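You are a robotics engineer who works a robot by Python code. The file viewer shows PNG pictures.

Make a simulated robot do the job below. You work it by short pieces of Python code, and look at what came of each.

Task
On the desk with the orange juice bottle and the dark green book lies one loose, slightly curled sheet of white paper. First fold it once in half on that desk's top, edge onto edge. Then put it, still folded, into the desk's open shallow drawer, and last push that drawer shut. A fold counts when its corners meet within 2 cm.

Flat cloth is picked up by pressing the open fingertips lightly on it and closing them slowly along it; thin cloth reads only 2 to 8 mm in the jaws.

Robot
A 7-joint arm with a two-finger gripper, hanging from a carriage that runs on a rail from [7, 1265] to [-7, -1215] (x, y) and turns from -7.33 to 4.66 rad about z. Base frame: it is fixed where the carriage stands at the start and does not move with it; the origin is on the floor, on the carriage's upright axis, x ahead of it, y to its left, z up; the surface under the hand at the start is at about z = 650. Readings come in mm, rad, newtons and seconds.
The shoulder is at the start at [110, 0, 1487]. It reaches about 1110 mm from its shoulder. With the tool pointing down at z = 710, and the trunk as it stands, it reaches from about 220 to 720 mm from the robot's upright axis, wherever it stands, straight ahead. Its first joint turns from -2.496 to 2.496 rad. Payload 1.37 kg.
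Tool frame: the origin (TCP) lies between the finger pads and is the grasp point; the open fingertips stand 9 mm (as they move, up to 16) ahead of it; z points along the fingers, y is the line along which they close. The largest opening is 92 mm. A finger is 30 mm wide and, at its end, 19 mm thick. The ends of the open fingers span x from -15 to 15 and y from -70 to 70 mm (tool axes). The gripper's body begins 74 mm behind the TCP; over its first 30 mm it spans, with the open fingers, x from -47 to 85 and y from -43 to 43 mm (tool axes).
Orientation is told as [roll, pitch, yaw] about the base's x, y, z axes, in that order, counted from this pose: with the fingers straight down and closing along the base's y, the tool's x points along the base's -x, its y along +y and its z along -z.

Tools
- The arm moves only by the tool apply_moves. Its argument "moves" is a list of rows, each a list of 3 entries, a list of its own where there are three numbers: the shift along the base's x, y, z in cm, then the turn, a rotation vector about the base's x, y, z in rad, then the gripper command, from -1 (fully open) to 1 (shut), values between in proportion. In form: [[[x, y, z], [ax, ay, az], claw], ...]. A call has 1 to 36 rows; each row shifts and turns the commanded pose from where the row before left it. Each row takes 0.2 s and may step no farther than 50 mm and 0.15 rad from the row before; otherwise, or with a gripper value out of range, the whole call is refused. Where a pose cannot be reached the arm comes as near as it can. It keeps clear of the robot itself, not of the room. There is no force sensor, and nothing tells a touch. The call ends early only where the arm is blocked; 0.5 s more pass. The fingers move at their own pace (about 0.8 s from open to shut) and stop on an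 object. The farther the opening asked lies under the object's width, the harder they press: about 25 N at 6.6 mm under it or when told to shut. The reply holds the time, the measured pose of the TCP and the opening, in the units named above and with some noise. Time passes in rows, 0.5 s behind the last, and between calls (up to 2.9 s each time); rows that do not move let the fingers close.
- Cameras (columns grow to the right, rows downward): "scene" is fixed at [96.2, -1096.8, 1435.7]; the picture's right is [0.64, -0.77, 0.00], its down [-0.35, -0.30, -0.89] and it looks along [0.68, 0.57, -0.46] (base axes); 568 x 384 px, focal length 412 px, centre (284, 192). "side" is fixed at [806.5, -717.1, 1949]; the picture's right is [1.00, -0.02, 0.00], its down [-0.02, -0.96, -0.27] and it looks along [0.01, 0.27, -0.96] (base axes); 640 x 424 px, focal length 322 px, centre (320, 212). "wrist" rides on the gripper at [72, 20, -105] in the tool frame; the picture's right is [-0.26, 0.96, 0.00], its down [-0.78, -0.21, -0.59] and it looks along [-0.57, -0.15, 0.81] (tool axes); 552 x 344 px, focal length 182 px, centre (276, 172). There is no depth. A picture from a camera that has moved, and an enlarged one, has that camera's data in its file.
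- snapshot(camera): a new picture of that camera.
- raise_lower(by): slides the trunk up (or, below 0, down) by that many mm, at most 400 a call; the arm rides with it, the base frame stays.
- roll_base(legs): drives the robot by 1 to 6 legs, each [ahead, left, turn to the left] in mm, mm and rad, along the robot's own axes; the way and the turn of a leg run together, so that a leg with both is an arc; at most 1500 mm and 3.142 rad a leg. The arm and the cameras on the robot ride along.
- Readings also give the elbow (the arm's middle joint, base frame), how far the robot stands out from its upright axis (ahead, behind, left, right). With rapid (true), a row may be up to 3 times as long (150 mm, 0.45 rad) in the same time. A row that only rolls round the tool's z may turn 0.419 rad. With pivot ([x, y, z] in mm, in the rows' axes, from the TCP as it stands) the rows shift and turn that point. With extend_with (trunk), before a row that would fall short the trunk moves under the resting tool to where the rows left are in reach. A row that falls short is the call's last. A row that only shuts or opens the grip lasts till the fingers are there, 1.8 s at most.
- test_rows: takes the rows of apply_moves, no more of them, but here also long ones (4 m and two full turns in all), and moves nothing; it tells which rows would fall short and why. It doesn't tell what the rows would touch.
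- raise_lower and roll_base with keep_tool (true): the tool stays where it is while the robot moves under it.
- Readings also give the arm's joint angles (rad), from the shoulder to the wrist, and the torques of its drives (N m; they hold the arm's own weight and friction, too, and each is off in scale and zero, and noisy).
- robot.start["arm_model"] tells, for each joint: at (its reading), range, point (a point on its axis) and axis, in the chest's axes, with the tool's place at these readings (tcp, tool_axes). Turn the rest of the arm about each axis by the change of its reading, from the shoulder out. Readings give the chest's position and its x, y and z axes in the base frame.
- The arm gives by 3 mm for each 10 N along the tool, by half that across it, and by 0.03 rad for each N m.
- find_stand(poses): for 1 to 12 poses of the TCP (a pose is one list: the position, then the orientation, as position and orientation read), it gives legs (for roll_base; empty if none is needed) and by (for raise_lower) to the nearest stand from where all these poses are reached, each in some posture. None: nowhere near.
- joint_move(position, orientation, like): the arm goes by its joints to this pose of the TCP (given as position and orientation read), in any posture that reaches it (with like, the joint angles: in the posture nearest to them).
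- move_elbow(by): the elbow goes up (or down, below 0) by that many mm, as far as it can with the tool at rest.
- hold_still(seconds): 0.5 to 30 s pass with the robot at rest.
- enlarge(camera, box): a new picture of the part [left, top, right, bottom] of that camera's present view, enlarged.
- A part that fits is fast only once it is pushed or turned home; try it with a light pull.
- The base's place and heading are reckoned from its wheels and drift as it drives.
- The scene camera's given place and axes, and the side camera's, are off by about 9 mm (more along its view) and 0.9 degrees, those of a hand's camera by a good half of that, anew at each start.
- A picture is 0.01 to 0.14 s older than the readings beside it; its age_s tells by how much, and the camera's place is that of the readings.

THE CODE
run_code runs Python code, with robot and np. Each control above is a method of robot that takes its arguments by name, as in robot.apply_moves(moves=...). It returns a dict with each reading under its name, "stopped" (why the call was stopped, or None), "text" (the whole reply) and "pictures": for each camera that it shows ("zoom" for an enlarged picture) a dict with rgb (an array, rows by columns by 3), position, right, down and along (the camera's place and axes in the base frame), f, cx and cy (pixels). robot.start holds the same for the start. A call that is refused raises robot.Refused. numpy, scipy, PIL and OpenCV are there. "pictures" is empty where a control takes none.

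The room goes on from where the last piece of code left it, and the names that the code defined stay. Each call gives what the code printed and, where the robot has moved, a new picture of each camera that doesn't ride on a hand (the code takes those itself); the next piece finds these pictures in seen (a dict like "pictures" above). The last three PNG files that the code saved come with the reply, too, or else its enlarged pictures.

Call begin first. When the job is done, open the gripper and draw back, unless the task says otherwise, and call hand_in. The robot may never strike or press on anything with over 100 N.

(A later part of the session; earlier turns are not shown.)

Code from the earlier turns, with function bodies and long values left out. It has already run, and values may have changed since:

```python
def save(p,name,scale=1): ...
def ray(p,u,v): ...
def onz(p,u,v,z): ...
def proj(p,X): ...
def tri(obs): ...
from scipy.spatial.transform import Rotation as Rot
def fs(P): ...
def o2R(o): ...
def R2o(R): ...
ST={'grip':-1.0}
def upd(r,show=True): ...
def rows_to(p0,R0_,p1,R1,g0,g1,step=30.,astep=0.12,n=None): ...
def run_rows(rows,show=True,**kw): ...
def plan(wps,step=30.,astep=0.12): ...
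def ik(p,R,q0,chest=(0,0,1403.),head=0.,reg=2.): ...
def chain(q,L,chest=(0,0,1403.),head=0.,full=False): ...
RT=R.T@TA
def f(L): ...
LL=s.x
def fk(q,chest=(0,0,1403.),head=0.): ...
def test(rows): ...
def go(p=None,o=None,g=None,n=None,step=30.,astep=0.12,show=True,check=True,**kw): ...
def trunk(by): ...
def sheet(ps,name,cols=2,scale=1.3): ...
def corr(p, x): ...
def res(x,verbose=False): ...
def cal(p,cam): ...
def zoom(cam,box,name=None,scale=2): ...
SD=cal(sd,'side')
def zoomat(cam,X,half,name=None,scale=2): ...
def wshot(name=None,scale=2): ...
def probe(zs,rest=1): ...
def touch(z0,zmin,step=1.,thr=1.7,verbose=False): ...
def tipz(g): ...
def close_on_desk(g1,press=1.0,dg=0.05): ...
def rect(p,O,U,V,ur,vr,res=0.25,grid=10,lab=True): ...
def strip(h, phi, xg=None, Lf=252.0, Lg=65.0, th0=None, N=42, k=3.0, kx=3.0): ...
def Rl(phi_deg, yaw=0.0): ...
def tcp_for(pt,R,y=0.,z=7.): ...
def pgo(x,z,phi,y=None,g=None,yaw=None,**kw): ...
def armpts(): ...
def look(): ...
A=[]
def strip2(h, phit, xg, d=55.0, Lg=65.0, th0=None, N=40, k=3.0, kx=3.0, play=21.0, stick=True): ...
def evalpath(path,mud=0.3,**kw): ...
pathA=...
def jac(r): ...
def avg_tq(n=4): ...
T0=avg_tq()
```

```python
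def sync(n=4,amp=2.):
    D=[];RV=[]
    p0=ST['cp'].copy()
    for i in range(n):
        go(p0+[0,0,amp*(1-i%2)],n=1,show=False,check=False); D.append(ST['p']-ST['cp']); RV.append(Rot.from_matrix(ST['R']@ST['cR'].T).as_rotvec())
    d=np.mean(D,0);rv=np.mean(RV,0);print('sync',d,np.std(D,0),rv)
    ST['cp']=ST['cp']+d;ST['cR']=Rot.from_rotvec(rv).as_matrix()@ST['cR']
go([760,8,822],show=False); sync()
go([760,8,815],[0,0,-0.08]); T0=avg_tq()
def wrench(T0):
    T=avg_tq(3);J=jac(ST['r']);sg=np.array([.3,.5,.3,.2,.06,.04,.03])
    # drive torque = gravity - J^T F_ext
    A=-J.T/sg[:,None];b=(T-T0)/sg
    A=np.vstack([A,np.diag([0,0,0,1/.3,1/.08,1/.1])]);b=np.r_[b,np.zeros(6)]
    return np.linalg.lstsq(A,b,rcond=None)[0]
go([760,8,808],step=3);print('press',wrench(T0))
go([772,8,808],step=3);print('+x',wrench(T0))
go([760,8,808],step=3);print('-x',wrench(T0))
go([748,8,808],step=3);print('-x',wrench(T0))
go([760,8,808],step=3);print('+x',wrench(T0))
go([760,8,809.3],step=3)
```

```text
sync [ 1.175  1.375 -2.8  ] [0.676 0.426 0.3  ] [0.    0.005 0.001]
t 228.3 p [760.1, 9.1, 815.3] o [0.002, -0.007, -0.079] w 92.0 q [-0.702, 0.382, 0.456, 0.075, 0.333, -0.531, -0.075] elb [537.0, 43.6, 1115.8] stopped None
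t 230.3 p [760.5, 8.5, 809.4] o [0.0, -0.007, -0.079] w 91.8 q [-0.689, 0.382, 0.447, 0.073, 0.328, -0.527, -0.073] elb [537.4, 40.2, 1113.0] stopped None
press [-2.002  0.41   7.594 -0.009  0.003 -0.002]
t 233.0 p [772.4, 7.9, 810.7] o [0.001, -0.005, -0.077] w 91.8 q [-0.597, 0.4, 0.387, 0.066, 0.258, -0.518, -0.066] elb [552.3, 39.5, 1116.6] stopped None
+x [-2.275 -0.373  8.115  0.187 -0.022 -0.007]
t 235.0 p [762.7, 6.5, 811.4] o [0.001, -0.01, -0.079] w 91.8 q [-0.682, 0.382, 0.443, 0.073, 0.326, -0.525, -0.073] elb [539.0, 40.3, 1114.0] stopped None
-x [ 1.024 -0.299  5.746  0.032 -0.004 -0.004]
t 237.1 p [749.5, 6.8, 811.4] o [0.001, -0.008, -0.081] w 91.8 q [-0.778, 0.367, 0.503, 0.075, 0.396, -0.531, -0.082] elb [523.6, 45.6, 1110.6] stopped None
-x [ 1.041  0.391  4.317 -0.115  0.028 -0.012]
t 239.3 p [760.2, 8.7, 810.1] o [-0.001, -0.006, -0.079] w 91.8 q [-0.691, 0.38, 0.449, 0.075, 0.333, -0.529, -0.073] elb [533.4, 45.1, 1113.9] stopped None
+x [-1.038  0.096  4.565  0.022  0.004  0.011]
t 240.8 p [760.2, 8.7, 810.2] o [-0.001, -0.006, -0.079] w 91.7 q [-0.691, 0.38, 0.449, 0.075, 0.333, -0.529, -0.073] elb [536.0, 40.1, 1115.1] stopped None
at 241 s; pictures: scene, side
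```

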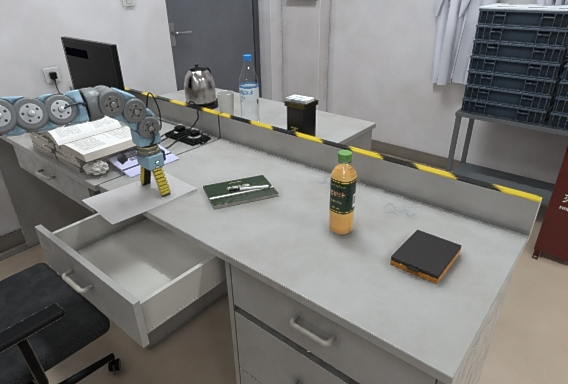

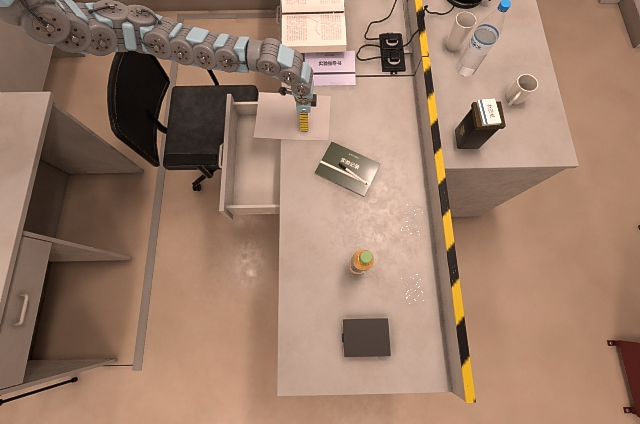

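```python
def strip3(h,phit,xg,d=55.,Lg=65.,th0=None,N=40,k=3.,kx=3.,play=21.,stick=True):
    # +x = away from robot (fold side). phit = forward lean (deg). free end at -xg from pinch
    Lf=297-d;ds=Lf/N;B=Lg**3; phi=np.radians(phit); pl=np.radians(play); kk=1/(ds/(2*B)+d/(3*B)*1.3)
    th=np.linspace(1,0,N) if th0 is None else th0.copy()
    T=np.tril(np.ones((N,N))); D=np.eye(N)-np.eye(N,k=-1)
    m=np.full(N,ds);m[-1]=ds/2
    def E(th):
        dth=D@th;dth[0]-=phi
        kv=np.full(N,B/ds)
        if abs(dth[0])>pl: kv[0]=kk;dth[0]-=np.sign(dth[0])*pl
        else: kv[0]=1e-3;dth[0]=0
        x=np.cumsum(np.sin(th))*ds;z=h-np.cumsum(np.cos(th))*ds
        pen=np.minimum(z,0)
        e=.5*(kv*dth**2).sum()+(m*z).sum()+5*k*ds*(pen**2).sum()+d*d/2*np.cos(th[0])
        fz=m+10*k*ds*pen; fx=np.zeros(N)
        if stick: ex=x[-1]+xg; e+=5*kx*ex**2; fx[-1]=kx*10*ex
        g=D.T@(kv*dth)+ds*np.sin(th)*(T.T@fz)+ds*np.cos(th)*(T.T@fx); g[0]-=d*d/2*np.sin(th[0])
        H=D.T@(kv[:,None]*D)+np.diag(ds*np.cos(th)*(T.T@fz)-ds*np.sin(th)*(T.T@fx))
        Jz=T*(ds*np.sin(th));a=pen<0
        H+=10*k*ds*Jz[a].T@Jz[a]
        if stick: jx=ds*np.cos(th);H+=10*kx*np.outer(jx,jx)
        return e,g,H,x,z,fx[-1],-(10*k*ds*pen).sum(),dth,kv[0]*dth[0]
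    lam=10.;e,g,H,*_=E(th)
    for it in range(300):
        try: np.linalg.cholesky(H+lam*np.eye(N)); st=-np.linalg.solve(H+lam*np.eye(N),g)
        except np.linalg.LinAlgError: lam*=4; continue
        if np.abs(st).max()>0.15: st*=0.15/np.abs(st).max()
        e2,g2,H2,*_=E(th+st)
        if e2<=e:
            th=th+st;e,g,H=e2,g2,H2;lam=max(lam/3,1e-3)
            if np.abs(g).max()<0.5: break
        else: lam=lam*4+1
    e,g,H,x,z,fx,fn,dth,M=E(th)
    F=np.array([-fx,fn-297])
    t=np.array([np.sin(th[0]),-np.cos(th[0])]); n=np.array([np.cos(th[0]),np.sin(th[0])])
    Ft=F@t;Ne=M/d;Nt=F@n+Ne
    return dict(th=th,x=x,z=z,off=-x[-1],mu=fx/max(fn,1),fn=fn,M=M,mup=Ft/(abs(Nt)+abs(Ne)+1e-6),Nt=Nt,Ne=Ne,kmax=np.abs(dth[1:]).max()/ds,zmax=z.max(),xmax=x.max(),a0=np.degrees(th[0]))
for ph in (70,80,90,100,110):
    r=strip3(400,ph,0,stick=False);print('hang',ph,round(r['mup'],2),round(r['off']),round(400-r['z'][-1]),round(np.degrees(r['th'][-1])))
for ph in (100,90,75):
    print('tool',ph,' rows h, cols offset: mu_desk/mu_pad/edge force')
    offs=[20,40,60,80,100,120,140,160,180]
    print('    '+''.join(f'{o:17d}' for o in offs))
    base=strip3(200,60,40,th0=np.linspace(0.6,-1,40))['th']
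    for h in (200,180,160,140,120,100,80,60,45):
        s='';base=strip3(h,ph,40,th0=base)['th'];th=base
        for o in offs:
            r=strip3(h,ph,o,th0=th);th=r['th']
            s+=f"  {r['mu']:+.2f}/{r['mup']:+.1f}/{r['Ne']:4.0f}" if abs(r['mu'])<0.8 else ' '*17
        print(f'{h:4d}',s)
```

```text
hang 70 0.95 -22 239 1
hang 80 0.75 -26 238 1
hang 90 0.59 -31 236 1
hang 100 0.48 -35 235 1
hang 110 0.38 -39 233 1
tool 100  rows h, cols offset: mu_desk/mu_pad/edge force
                   20               40               60               80              100              120              140              160              180
 200   -0.16/+0.4/ -72  -0.08/+0.4/ -84  +0.15/+0.4/ -98                                                                                                      
 180   -0.27/+0.4/ -61  -0.22/+0.4/ -71  -0.10/+0.4/ -84  +0.14/+0.4/ -98  +0.74/+0.4/-115                                                                    
 160   -0.33/+0.5/ -50  -0.29/+0.5/ -60  -0.21/+0.4/ -72  -0.06/+0.4/ -87  +0.24/+0.4/-103                                                                    
 140   -0.30/+0.5/ -34  -0.28/+0.5/ -43  -0.24/+0.4/ -54  -0.16/+0.4/ -68  -0.02/+0.4/ -86  +0.27/+0.3/-107                                                   
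 120   -0.26/+0.7/ -14  -0.25/+0.6/ -23  -0.23/+0.5/ -33  -0.19/+0.4/ -47  -0.13/+0.4/ -65  -0.00/+0.3/ -86  +0.29/+0.3/-112                                  
 100   -0.21/+0.9/   0  -0.20/+1.2/  -0  -0.20/+0.9/  -9  -0.19/+0.7/ -22  -0.16/+0.5/ -39  -0.12/+0.3/ -61  +0.00/+0.3/ -89  +0.31/+0.2/-122                 
  80   -0.15/+0.7/   0  -0.14/+1.0/   0  -0.14/+2.2/   0  -0.14/+13.0/   0  -0.14/+2.3/  -8  -0.14/+1.0/ -29  -0.11/+0.3/ -57  -0.02/+0.2/ -94  +0.32/+0.1/-138
  60   -0.09/+0.4/   0  -0.07/+1.2/   0  -0.06/+3.0/   0  -0.06/+0.8/   0  -0.06/+0.4/   0  -0.08/+0.2/   0  -0.11/+0.1/ -14  -0.12/-0.1/ -52  -0.07/-0.1/-105
  45   -0.04/+0.1/   1  -0.02/+2.4/   0  +0.00/+0.5/   0  +0.02/+0.4/   0  +0.02/+0.3/   0  +0.02/+0.2/   0  -0.02/+0.1/   0  -0.10/-0.0/  -7  -0.15/-0.3/ -65
tool 90  rows h, cols offset: mu_desk/mu_pad/edge force
                   20               40               60               80              100              120              140              160              180
 200   -0.20/+0.5/ -57  -0.13/+0.5/ -68  +0.03/+0.5/ -81  +0.53/+0.5/ -98                                                                                     
 180   -0.30/+0.6/ -46  -0.26/+0.6/ -57  -0.16/+0.5/ -69  +0.04/+0.5/ -82  +0.49/+0.5/ -99                                                                    
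 160   -0.35/+0.7/ -35  -0.31/+0.6/ -45  -0.25/+0.6/ -56  -0.13/+0.5/ -71  +0.11/+0.5/ -87  +0.64/+0.4/-105                                                   
 140   -0.31/+0.8/ -18  -0.29/+0.7/ -27  -0.26/+0.6/ -38  -0.20/+0.6/ -52  -0.10/+0.5/ -69  +0.14/+0.4/ -90  +0.76/+0.4/-114                                  
 120   -0.26/+1.2/   0  -0.25/+1.1/  -6  -0.24/+0.9/ -17  -0.22/+0.7/ -30  -0.18/+0.5/ -47  -0.08/+0.4/ -69  +0.16/+0.4/ -95                                  
 100   -0.21/+0.9/   0  -0.20/+1.2/   0  -0.20/+1.7/   0  -0.20/+1.9/  -5  -0.19/+1.0/ -21  -0.16/+0.6/ -43  -0.07/+0.4/ -70  +0.17/+0.3/-104                 
  80   -0.15/+0.7/   0  -0.14/+1.0/   0  -0.14/+2.2/   0  -0.14/+13.0/   0  -0.15/+1.5/   0  -0.17/+1.0/ -10  -0.16/+0.8/ -38  -0.09/+0.3/ -75  +0.19/+0.2/-119
  60   -0.09/+0.4/   0  -0.07/+1.2/   0  -0.06/+3.0/   0  -0.06/+0.8/   0  -0.06/+0.4/   0  -0.08/+0.2/   0  -0.13/+0.1/   0  -0.17/-0.1/ -32  -0.14/-0.2/ -85
  45   -0.04/+0.3/  17  -0.02/+0.3/  17  -0.00/+0.3/  14  +0.01/+0.3/   9  +0.02/+0.3/   0  +0.02/+0.2/   0  -0.02/+0.1/   0  -0.10/-0.1/   0  -0.20/-0.3/ -45
tool 75  rows h, cols offset: mu_desk/mu_pad/edge force
                   20               40               60               80              100              120              140              160              180
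 200   -0.24/+0.9/ -35  -0.20/+0.8/ -45  -0.09/+0.8/ -58  +0.21/+0.7/ -73                                                                                     
 180   -0.34/+1.0/ -25  -0.31/+0.9/ -35  -0.24/+0.8/ -46  -0.09/+0.7/ -59  +0.23/+0.7/ -75                                                                    
 160   -0.36/+1.3/ -13  -0.34/+1.1/ -22  -0.30/+0.9/ -33  -0.21/+0.8/ -46  -0.04/+0.7/ -63  +0.36/+0.6/ -81                                                   
 140   -0.31/+1.6/   0  -0.31/+1.7/  -3  -0.29/+1.3/ -14  -0.26/+1.0/ -27  -0.18/+0.8/ -44  -0.01/+0.7/ -64  +0.43/+0.6/ -88                                  
 120   -0.26/+1.2/   0  -0.26/+1.5/   0  -0.26/+2.0/   0  -0.26/+2.0/  -5  -0.23/+1.2/ -22  -0.17/+0.8/ -43  +0.00/+0.6/ -68  +0.48/+0.5/ -98                 
 100   -0.21/+0.9/   0  -0.20/+1.2/   0  -0.20/+1.7/   0  -0.21/+3.4/   0  -0.22/+52.4/   0  -0.22/+2.1/ -16  -0.17/+0.8/ -43  +0.01/+0.5/ -76  +0.59/+0.4/-114
  80   -0.15/+0.7/   1  -0.14/+1.0/   0  -0.14/+2.2/   0  -0.14/+13.0/   0  -0.15/+1.5/   0  -0.18/+0.7/   0  -0.22/+0.5/  -9  -0.19/+0.7/ -46  +0.01/+0.3/ -90
  60   -0.09/+0.6/  24  -0.08/+0.5/  22  -0.07/+0.5/  17  -0.06/+0.4/  10  -0.06/+0.4/   0  -0.08/+0.2/   0  -0.13/+0.1/   0  -0.23/-0.1/  -2  -0.24/-0.2/ -55
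  45   -0.03/+0.2/  42  -0.02/+0.2/  42  -0.01/+0.2/  41  +0.00/+0.2/  36  +0.01/+0.2/  29  +0.00/+0.2/  15  -0.02/+0.1/   0  -0.10/-0.1/   0  -0.26/-0.3/ -15
at 241 s; pictures: none, as the robot has not moved
```

```python
go([787,22.5,809.0],[0,0,0.003],n=10)
go([787,22.5,830],show=False)
go([770,22,930],[0,0,-1.0],astep=0.15)
w=wshot('a.png'); pc=zoomat('scene',[730,22,800],150,'b.png'); ps=zoom('side',[245,70,365,150],'c.png')
path=[(570,800,70),(640,805,70),(640,850,88),(640,950,92),(640,1045,92),(740,1020,90),(790,960,90),(830,920,90),(865,880,88),(870,862,85),(830,852,75),(780,848,60),(755,840,35),(755,812,0),(755,812,-14),(840,812,15)]
for dz in (70,20,-30,-80):
    q=np.array([0,-0.1,0.,0.38,-0.6,0,2.1]);s=''
    for x,z,ph in path:
        R=Rl(ph);q,e=ik(tcp_for([x,22,z],R),R,q,(0,0,1403+dz));pts=fk(q,(0,0,1403+dz))[2]
        s+=f' {e:.0f}({pts[pts[:,0]<160][:,2].min():.0f})'
    print(dz,s)
```

```text
t 243.2 p [786.4, 21.8, 810.5] o [0.001, 0.002, 0.002] w 92.1 q [-0.475, 0.421, 0.293, 0.052, 0.169, -0.508, -0.103] elb [570.0, 44.8, 1126.1] stopped None
t 245.6 p [771.3, 20.3, 931.6] o [0.002, -0.003, -0.998] w 91.7 q [-0.808, 0.504, 0.52, 0.03, 0.051, -0.552, 0.771] elb [553.8, 70.6, 1222.7] stopped None
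70  0(969) 0(1010) 0(1011) 0(979) 0(1002) 0(1070) 0(1204) 0(1340) 2(1407) 8(1408) 0(1410) 0(1411) 0(1414) 5(1410) 50(1410) 22(1410)
20  0(932) 0(965) 0(964) 0(940) 0(980) 0(1022) 0(1086) 0(1224) 0(1292) 0(1293) 0(1225) 0(1155) 0(1225) 0(1358) 33(1361) 2(1360)
-30  0(897) 0(923) 0(883) 0(903) 0(938) 0(975) 0(1035) 0(1173) 0(1240) 0(1241) 0(1174) 0(1104) 0(1176) 0(1308) 19(1311) 0(1309)
-80  0(864) 0(881) 0(845) 0(881) 0(897) 0(985) 0(986) 0(1122) 0(1190) 0(1190) 0(1123) 0(1054) 0(1190) 0(1258) 7(1262) 0(1259)
at 246 s; pictures: scene, side, a.png, b.png, c.png
```

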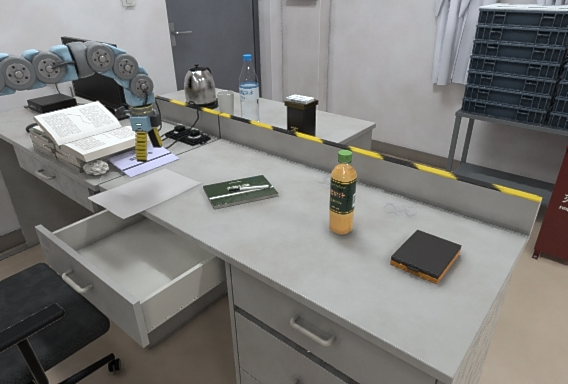

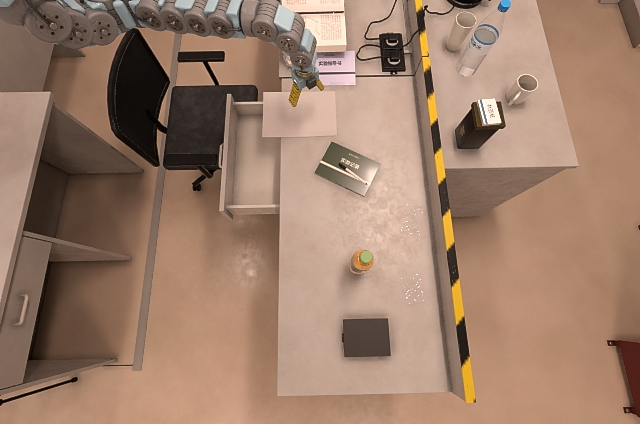

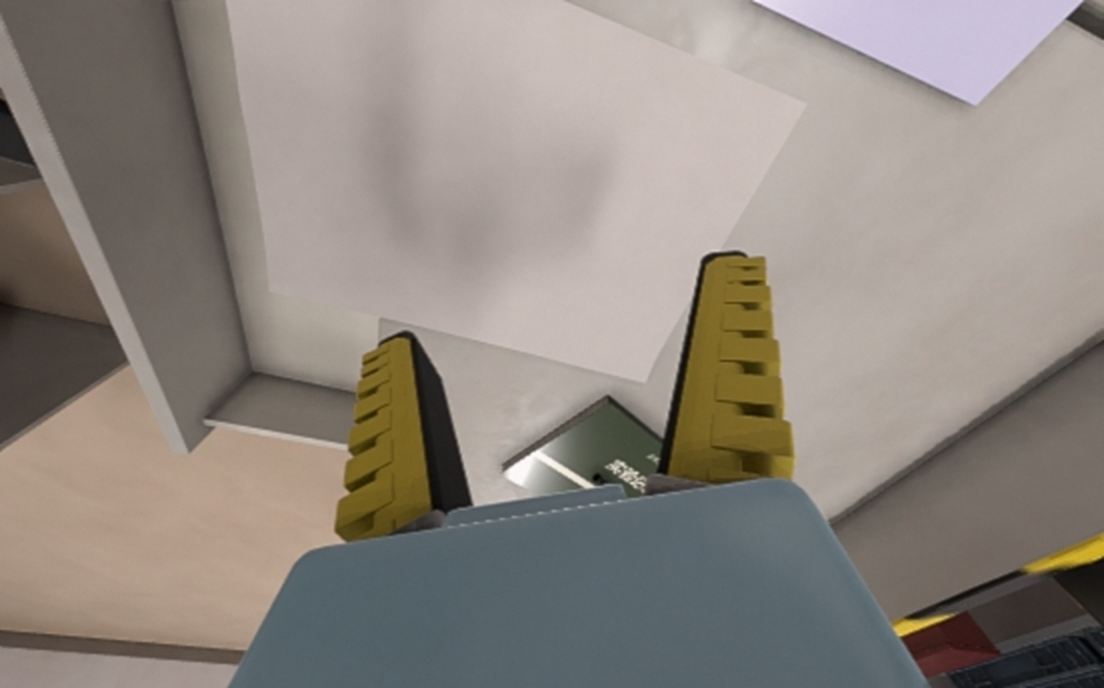

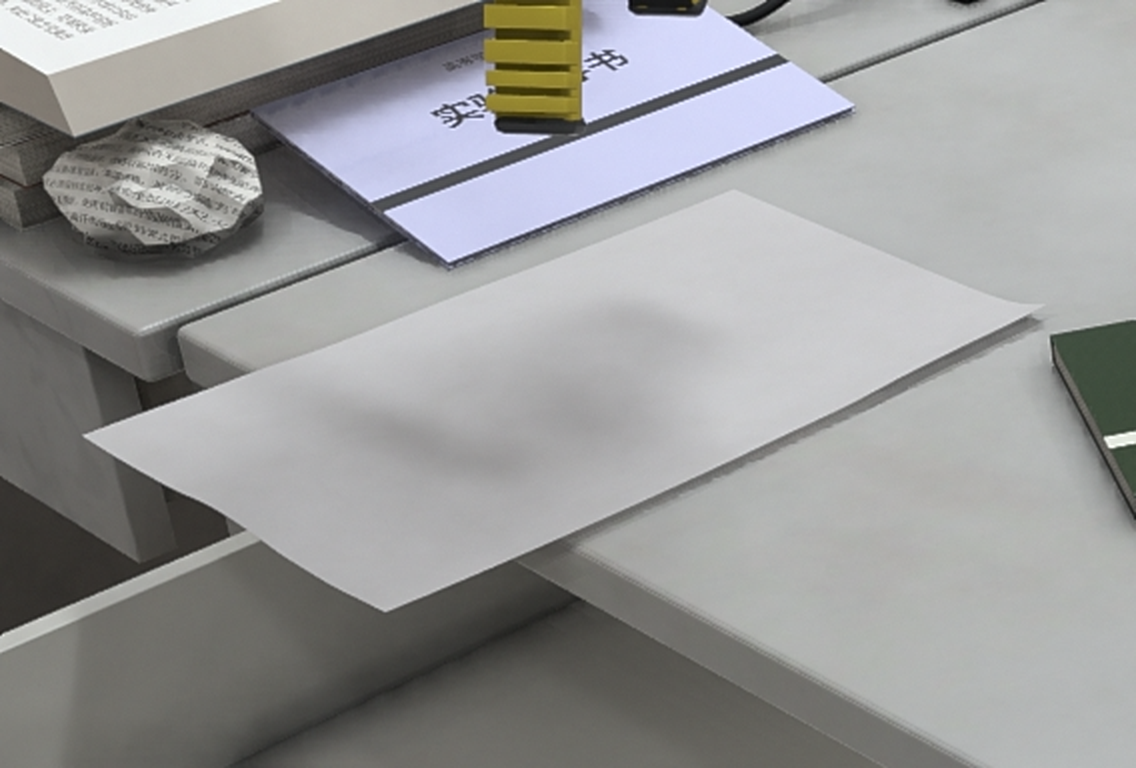

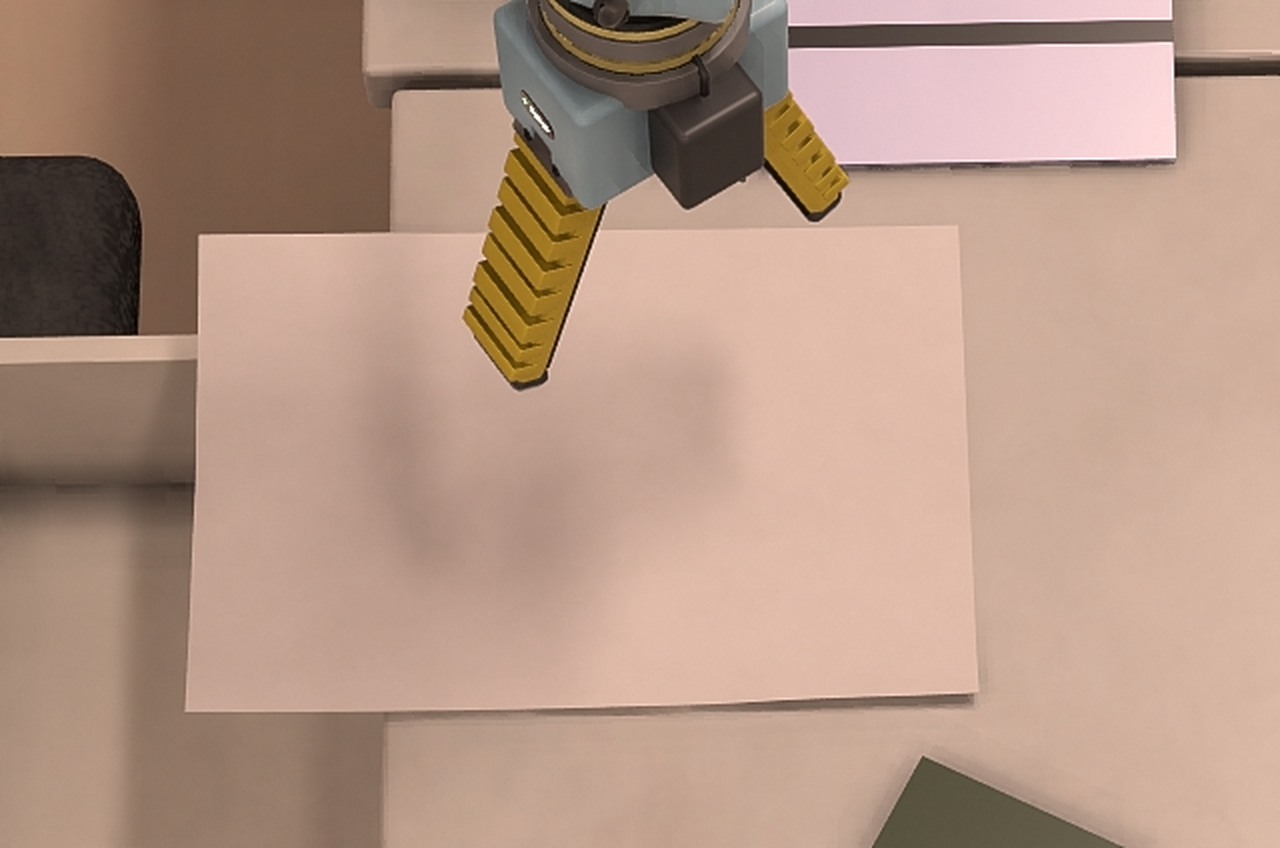

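```python
P={'NL':tri([(pc,83/2,436/2),(ps,199/2,235/2)])[0],'NR':tri([(pc,387/2,612/2),(ps,186/2,711/2)])[0],'FL':tri([(pc,733/2,190/2),(ps,958/2,225/2)])[0],'FR':tri([(pc,1045/2,305/2),(ps,979/2,692/2)])[0]}
print(P)
PY=float((P['NL'][1]+P['NR'][1])/2); PYAW=-0.003
go([760,22,930],[0,0,-np.pi/2],g=-0.5,show=False)
trunk(150)
pgo(700,940,35,show=False)
pgo(590,900,65); sync()
pgo(562,850,69,show=False)
pgo(562,805,70,step=15)
pgo(642,803,72,step=12)
w=wshot('a.png'); pc=zoomat('scene',[620,22,800],110,'b.png')
```

```text
{'NL': array([587.5, 125. , 803.7]), 'NR': array([587.6, -82.1, 804.5]), 'FL': array([884.1, 125.5, 798.4]), 'FR': array([883.7, -82.6, 806.1])}
t 249.8 p [759.1, 21.4, 930.3] o [0.0, -0.002, -1.569] w 69.0 q [-0.628, 0.459, 0.391, -0.04, 0.143, -0.424, 1.384] elb [560.0, 57.6, 1288.8] stopped None
[-0.4, 0.1, 1471.8] [-389.0, 192.0]
t 254.8 p [583.0, 20.7, 903.2] o [1.134, -0.002, -1.576] w 69.0 q [-0.353, -0.134, 0.272, 0.515, -0.365, -0.25, 2.56] elb [156.4, -90.9, 1018.3] stopped None
sync [ 0.269 -0.569  0.342] [0.432 0.834 0.524] [-0.001  0.001 -0.002]
t 259.1 p [555.2, 21.8, 805.1] o [1.222, -0.008, -1.575] w 69.0 q [-0.016, -0.112, -0.042, 0.394, -0.937, -0.009, 2.421] elb [102.4, 23.7, 965.7] stopped None
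t 261.0 p [635.4, 21.8, 805.1] o [1.259, 0.0, -1.568] w 69.0 q [0.087, -0.04, -0.072, 0.332, -0.937, 0.023, 2.339] elb [182.1, 30.4, 962.8] stopped None
at 261 s; pictures: scene, side, a.png, b.png
```

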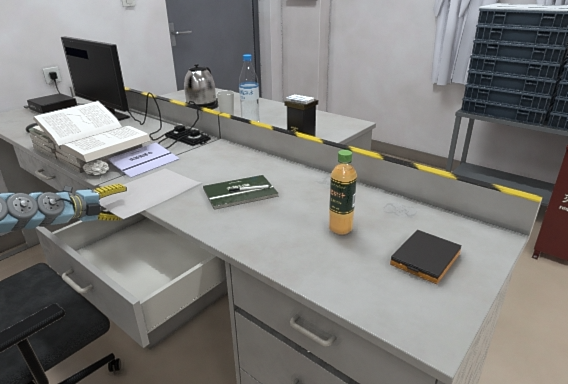

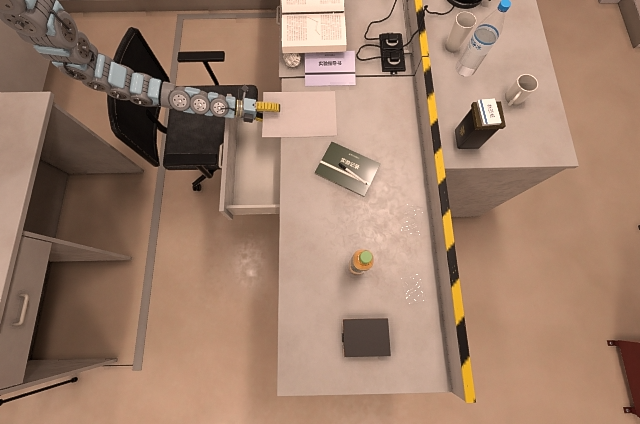

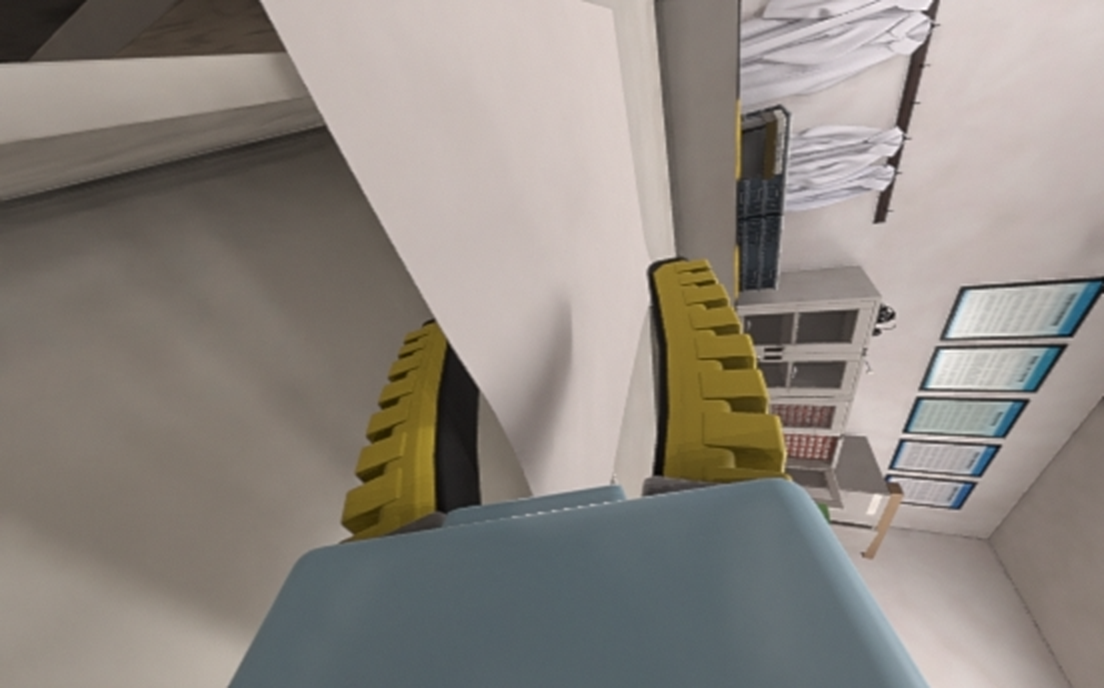

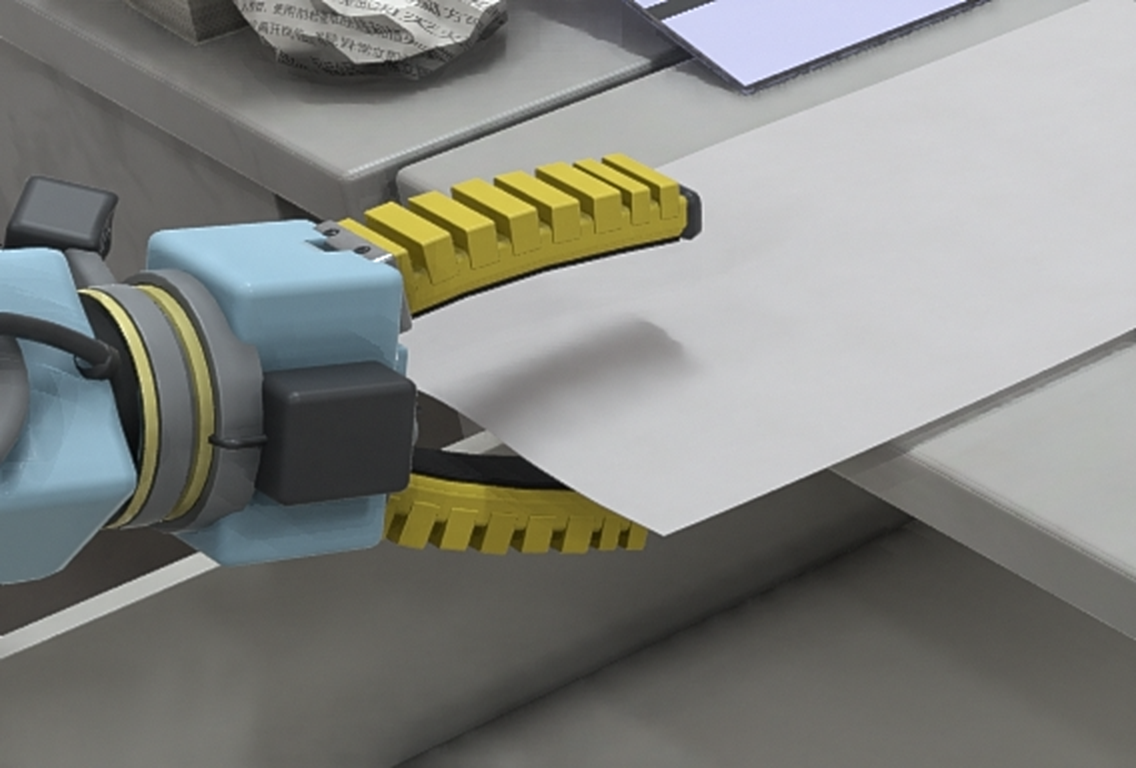

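```python
pgo(642,803,72,g=0.6,n=6,show=False)
pgo(642,803,72,g=0.95,n=1)
A=[];B=[];Cc=[]
def look(c=None,half=170):
    c=ST['p']*[1,1,0.5]+[50,0,400] if c is None else c
    A.append(zoomat('scene',c,half)); B.append(wshot())
look()
pgo(644,835,80,step=8); look()
pgo(650,870,87,step=8); look()
pgo(660,910,92,step=8); look()
print(armpts()[4:].round(0).tolist())
sheet(A,'a.png',2,1.2); sheet(B,'b.png',2,1.2)
```

```text
t 264.2 p [635.5, 22.5, 806.0] o [1.259, -0.002, -1.569] w 4.9 q [0.087, -0.04, -0.073, 0.332, -0.939, 0.023, 2.337] elb [182.1, 30.4, 962.8] stopped None
t 265.7 p [637.9, 22.1, 836.5] o [1.392, -0.001, -1.575] w 4.9 q [0.262, -0.052, -0.141, 0.326, -0.97, 0.096, 2.183] elb [178.2, 57.9, 968.4] stopped None
t 267.4 p [642.9, 21.2, 871.9] o [1.522, -0.002, -1.577] w 4.9 q [0.382, -0.058, -0.185, 0.321, -1.019, 0.155, 2.119] elb [185.8, 72.7, 970.6] stopped None
t 269.2 p [653.9, 21.4, 911.0] o [1.61, 0.0, -1.576] w 3.5 q [0.368, -0.056, -0.195, 0.333, -1.0, 0.166, 2.108] elb [193.4, 73.0, 972.9] stopped None
[[88.0, 8.0, 1264.0], [83.0, 24.0, 1198.0], [82.0, 52.0, 1136.0], [102.0, 71.0, 1073.0], [140.0, 78.0, 1017.0], [193.0, 72.0, 974.0], [254.0, 55.0, 948.0], [308.0, 40.0, 925.0], [373.0, 29.0, 908.0], [441.0, 23.0, 901.0], [501.0, 22.0, 903.0]]
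at 269 s; pictures: scene, side, a.png, b.png
```

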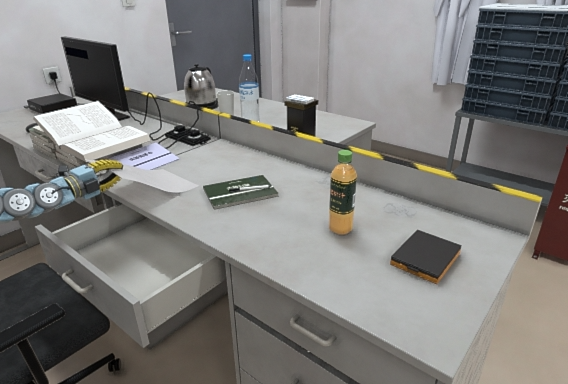

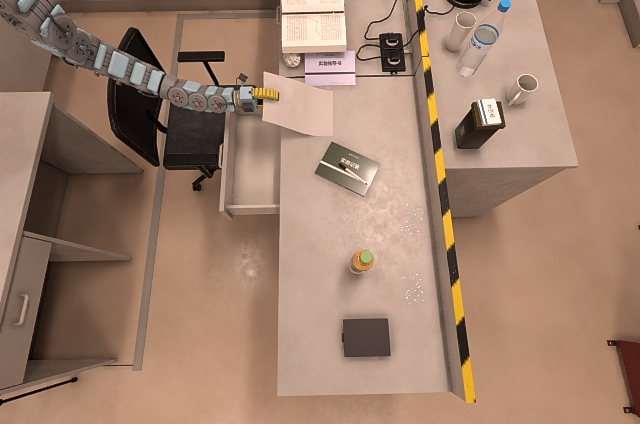

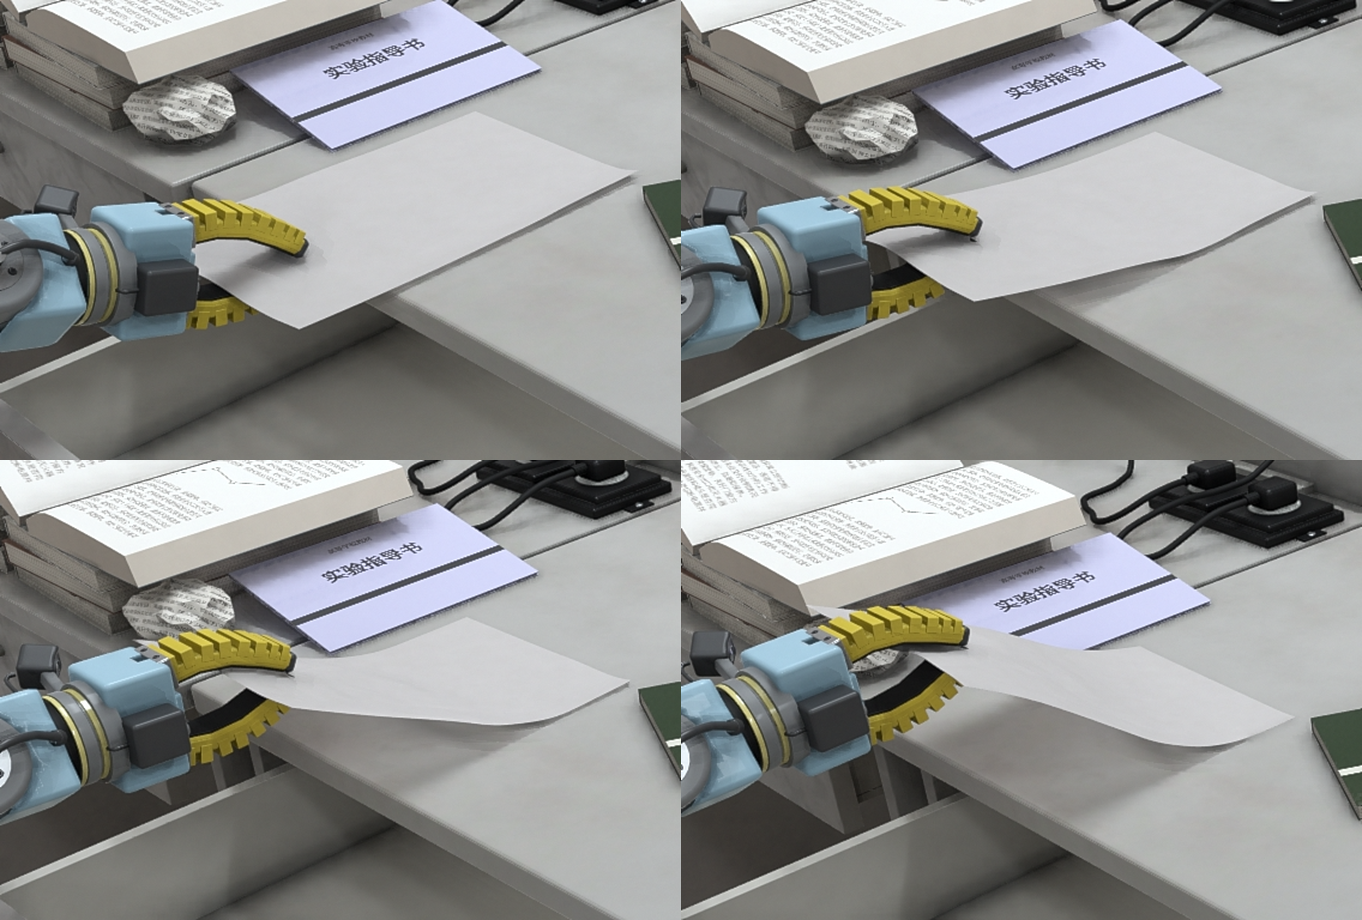

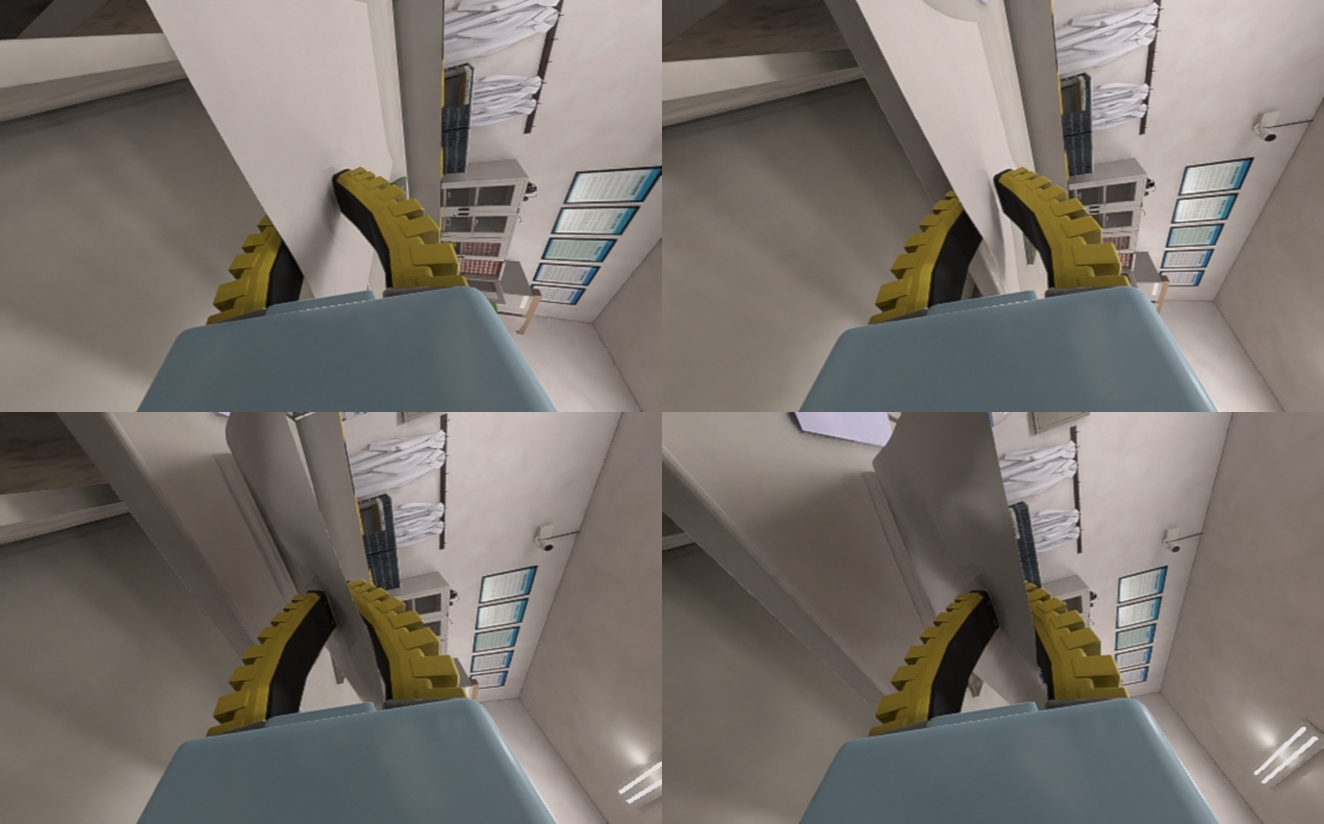

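```python
A=[];B=[]
pgo(668,955,95,step=7); look([730,22,890],190)
pgo(672,995,97,step=7); look([730,22,910],190)
pgo(672,1025,97,step=6); look([730,22,930],190)
pgo(672,1048,97,step=6); look([730,22,930],190)
sheet(A,'a.png',2,1.2); sheet(B,'b.png',2,1.2)
```

```text
t 271.2 p [661.5, 22.1, 955.3] o [1.663, -0.004, -1.572] w 3.5 q [0.276, -0.056, -0.183, 0.368, -0.991, 0.14, 2.164] elb [192.7, 70.8, 975.8] stopped None
t 272.9 p [665.4, 23.3, 995.1] o [1.698, -0.001, -1.573] w 3.5 q [0.206, -0.059, -0.175, 0.401, -1.037, 0.115, 2.257] elb [193.0, 66.1, 986.7] stopped None
t 274.4 p [666.0, 21.3, 1024.9] o [1.696, -0.001, -1.572] w 3.5 q [0.082, -0.059, -0.119, 0.438, -1.004, 0.059, 2.347] elb [189.8, 48.8, 988.8] stopped None
t 276.1 p [666.4, 20.6, 1048.7] o [1.7, 0.0, -1.571] w 3.5 q [-0.002, -0.059, -0.065, 0.463, -0.955, 0.014, 2.402] elb [193.5, 28.8, 992.2] stopped None
at 276 s; pictures: scene, side, a.png, b.png
```

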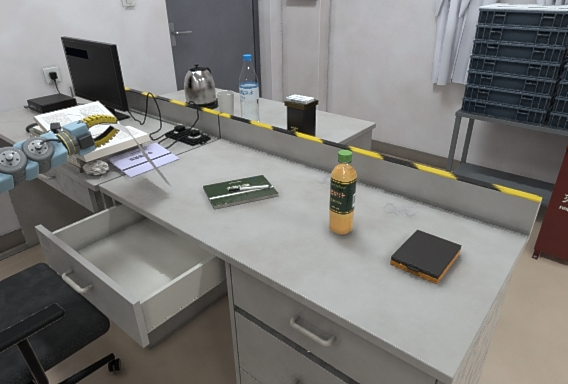

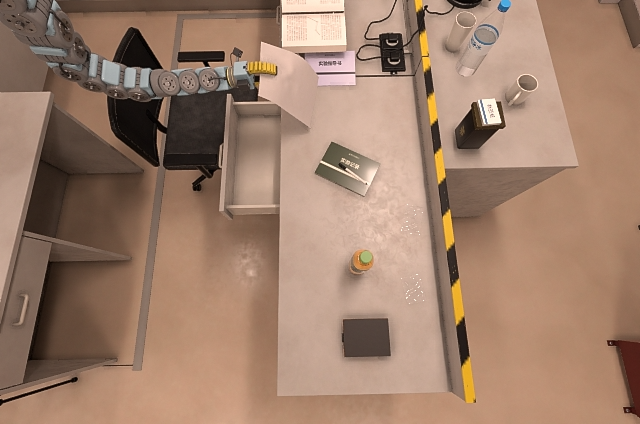

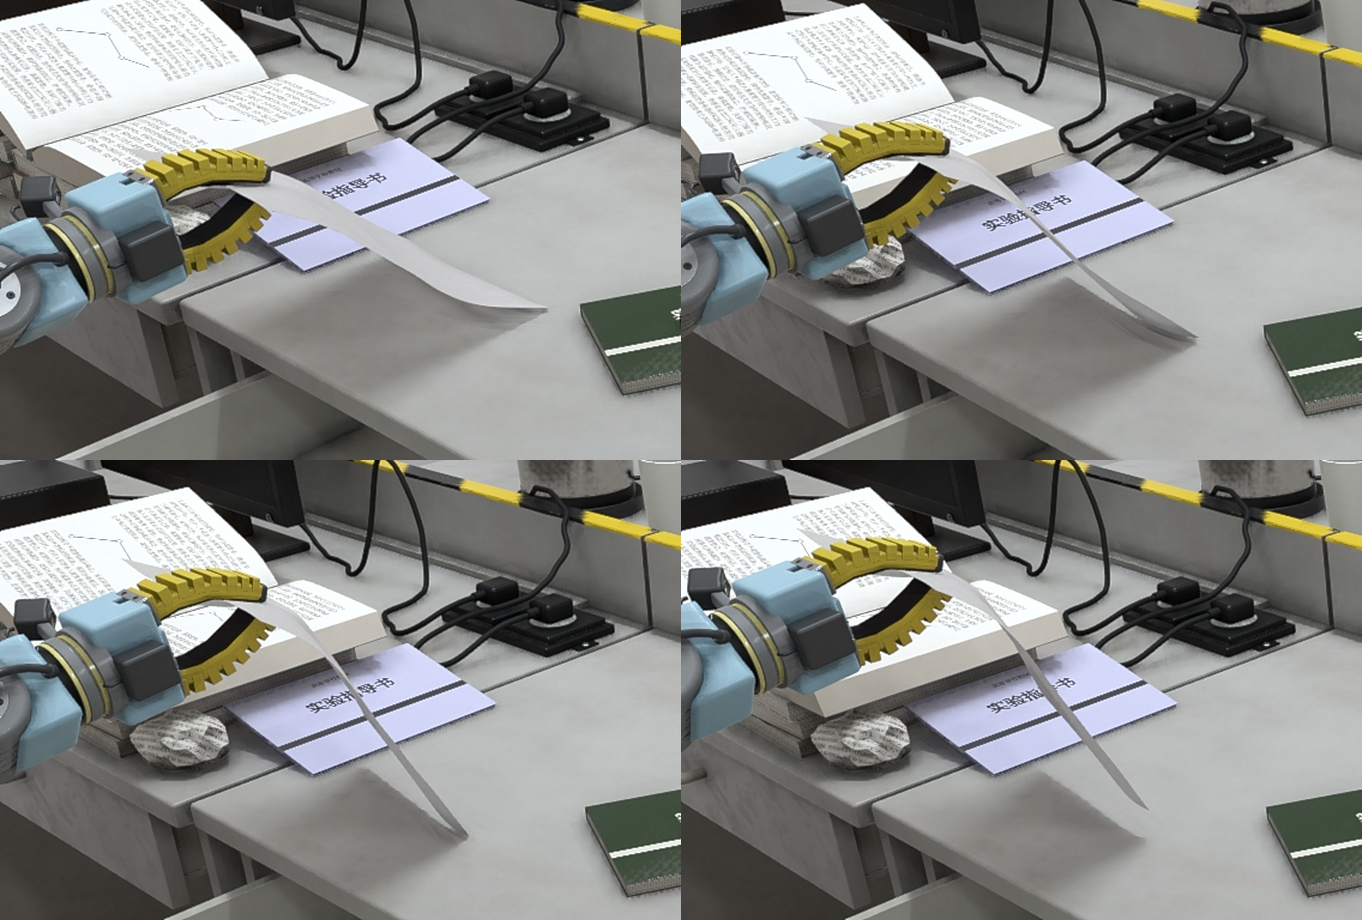

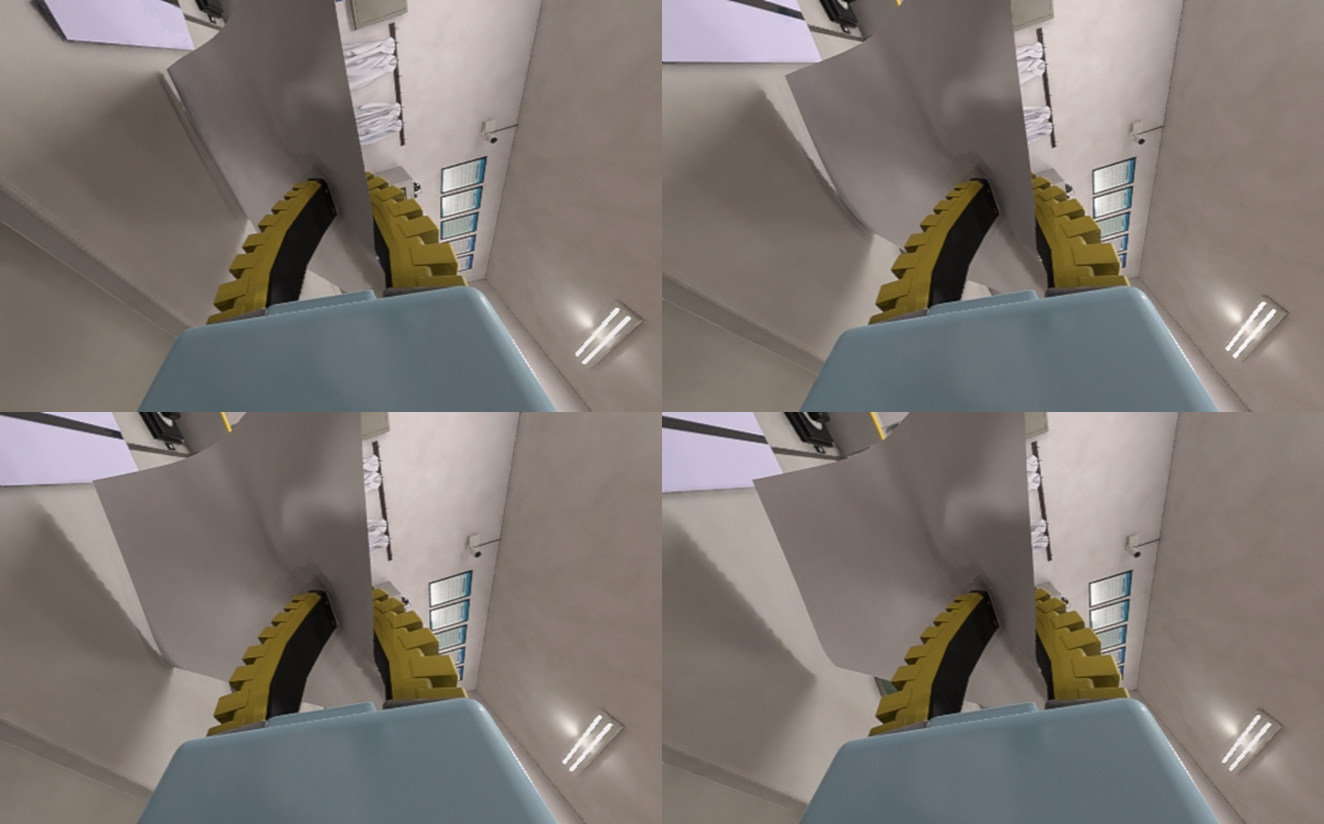

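```python
ps=zoom('side',[235,30,355,150],'a.png'); pc=A[-1]; w=B[-1]
print(tri([(pc,(1148-681)/1.2,(810-460)/1.2),(SD,310,128)]))
for Lg in (65,75,85,95):
    r=strip3(400,97,0,stick=False,Lg=Lg);print('hang',Lg,round(r['mup'],2),round(r['off']),round(400-r['z'][-1]),round(np.degrees(r['th'][-1])))
def table(ph,Lg,hs=(200,180,160,140,120,100,80,60,45),offs=(20,40,60,80,100,120,140,160,180)):
    print('tool',ph,'Lg',Lg);print('    '+''.join(f'{o:17d}' for o in offs))
    base=strip3(200,60,40,th0=np.linspace(0.6,-1,40),Lg=Lg)['th']
    for h in hs:
        s='';base=strip3(h,ph,40,th0=base,Lg=Lg)['th'];th=base
        for o in offs:
            r=strip3(h,ph,o,th0=th,Lg=Lg);th=r['th']
            s+=f"  {r['mu']:+.2f}/{r['mup']:+.1f}/{r['Ne']:4.0f}" if abs(r['mu'])<0.8 else ' '*17
        print(f'{h:4d}',s)
table(90,88)
```

```text
(array([778. , -58.8, 825.2]), array([0.1, 0.1]))
hang 65 0.51 -34 235 1
hang 75 0.39 -47 232 3
hang 85 0.31 -64 228 6
hang 95 0.25 -81 222 11
tool 90 Lg 88
                   20               40               60               80              100              120              140              160              180
 200   -0.07/+0.3/-116  +0.01/+0.3/-144  +0.24/+0.2/-177                                                                                                      
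 180   -0.18/+0.4/ -82  -0.16/+0.3/-109  -0.07/+0.3/-140  +0.14/+0.2/-176  +0.77/+0.2/-218                                                                    
 160   -0.26/+0.5/ -57  -0.26/+0.4/ -84  -0.21/+0.3/-114  -0.09/+0.3/-149  +0.17/+0.2/-187                                                                    
 140   -0.29/+1.2/ -27  -0.28/+0.7/ -51  -0.26/+0.4/ -80  -0.20/+0.3/-116  -0.07/+0.2/-157  +0.25/+0.2/-205                                                   
 120   -0.23/+2.8/   0  -0.24/+1.6/  -5  -0.24/+1.8/ -33  -0.23/+0.5/ -68  -0.19/+0.3/-112  -0.07/+0.2/-163  +0.24/+0.1/-222                                  
 100   -0.15/+1.0/   0  -0.16/+0.6/   0  -0.18/+0.4/   0  -0.20/+0.3/ -10  -0.21/+0.3/ -54  -0.19/+0.2/-108  -0.09/+0.1/-174  +0.23/+0.1/-248                 
  80   -0.07/+0.5/   0  -0.07/+0.4/   0  -0.08/+0.2/   0  -0.11/+0.1/   0  -0.15/+0.0/   0  -0.19/-0.0/ -34  -0.20/-0.1/-105  -0.13/-0.2/-193  +0.21/-0.0/-289
  60   +0.01/+0.3/  13  +0.02/+0.3/   1  +0.02/+0.2/   0  +0.01/+0.2/   0  -0.02/+0.1/   0  -0.07/+0.0/   0  -0.17/-0.1/  -4  -0.22/-0.3/-109  -0.19/-0.6/-235
  45   +0.07/+0.2/  56  +0.08/+0.2/  50  +0.09/+0.2/  40  +0.10/+0.2/  24  +0.09/+0.2/   0  +0.06/+0.1/   0  -0.01/+0.0/   0  -0.17/-0.2/  -5  -0.28/-0.4/-187
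at 276 s; pictures: a.png
```

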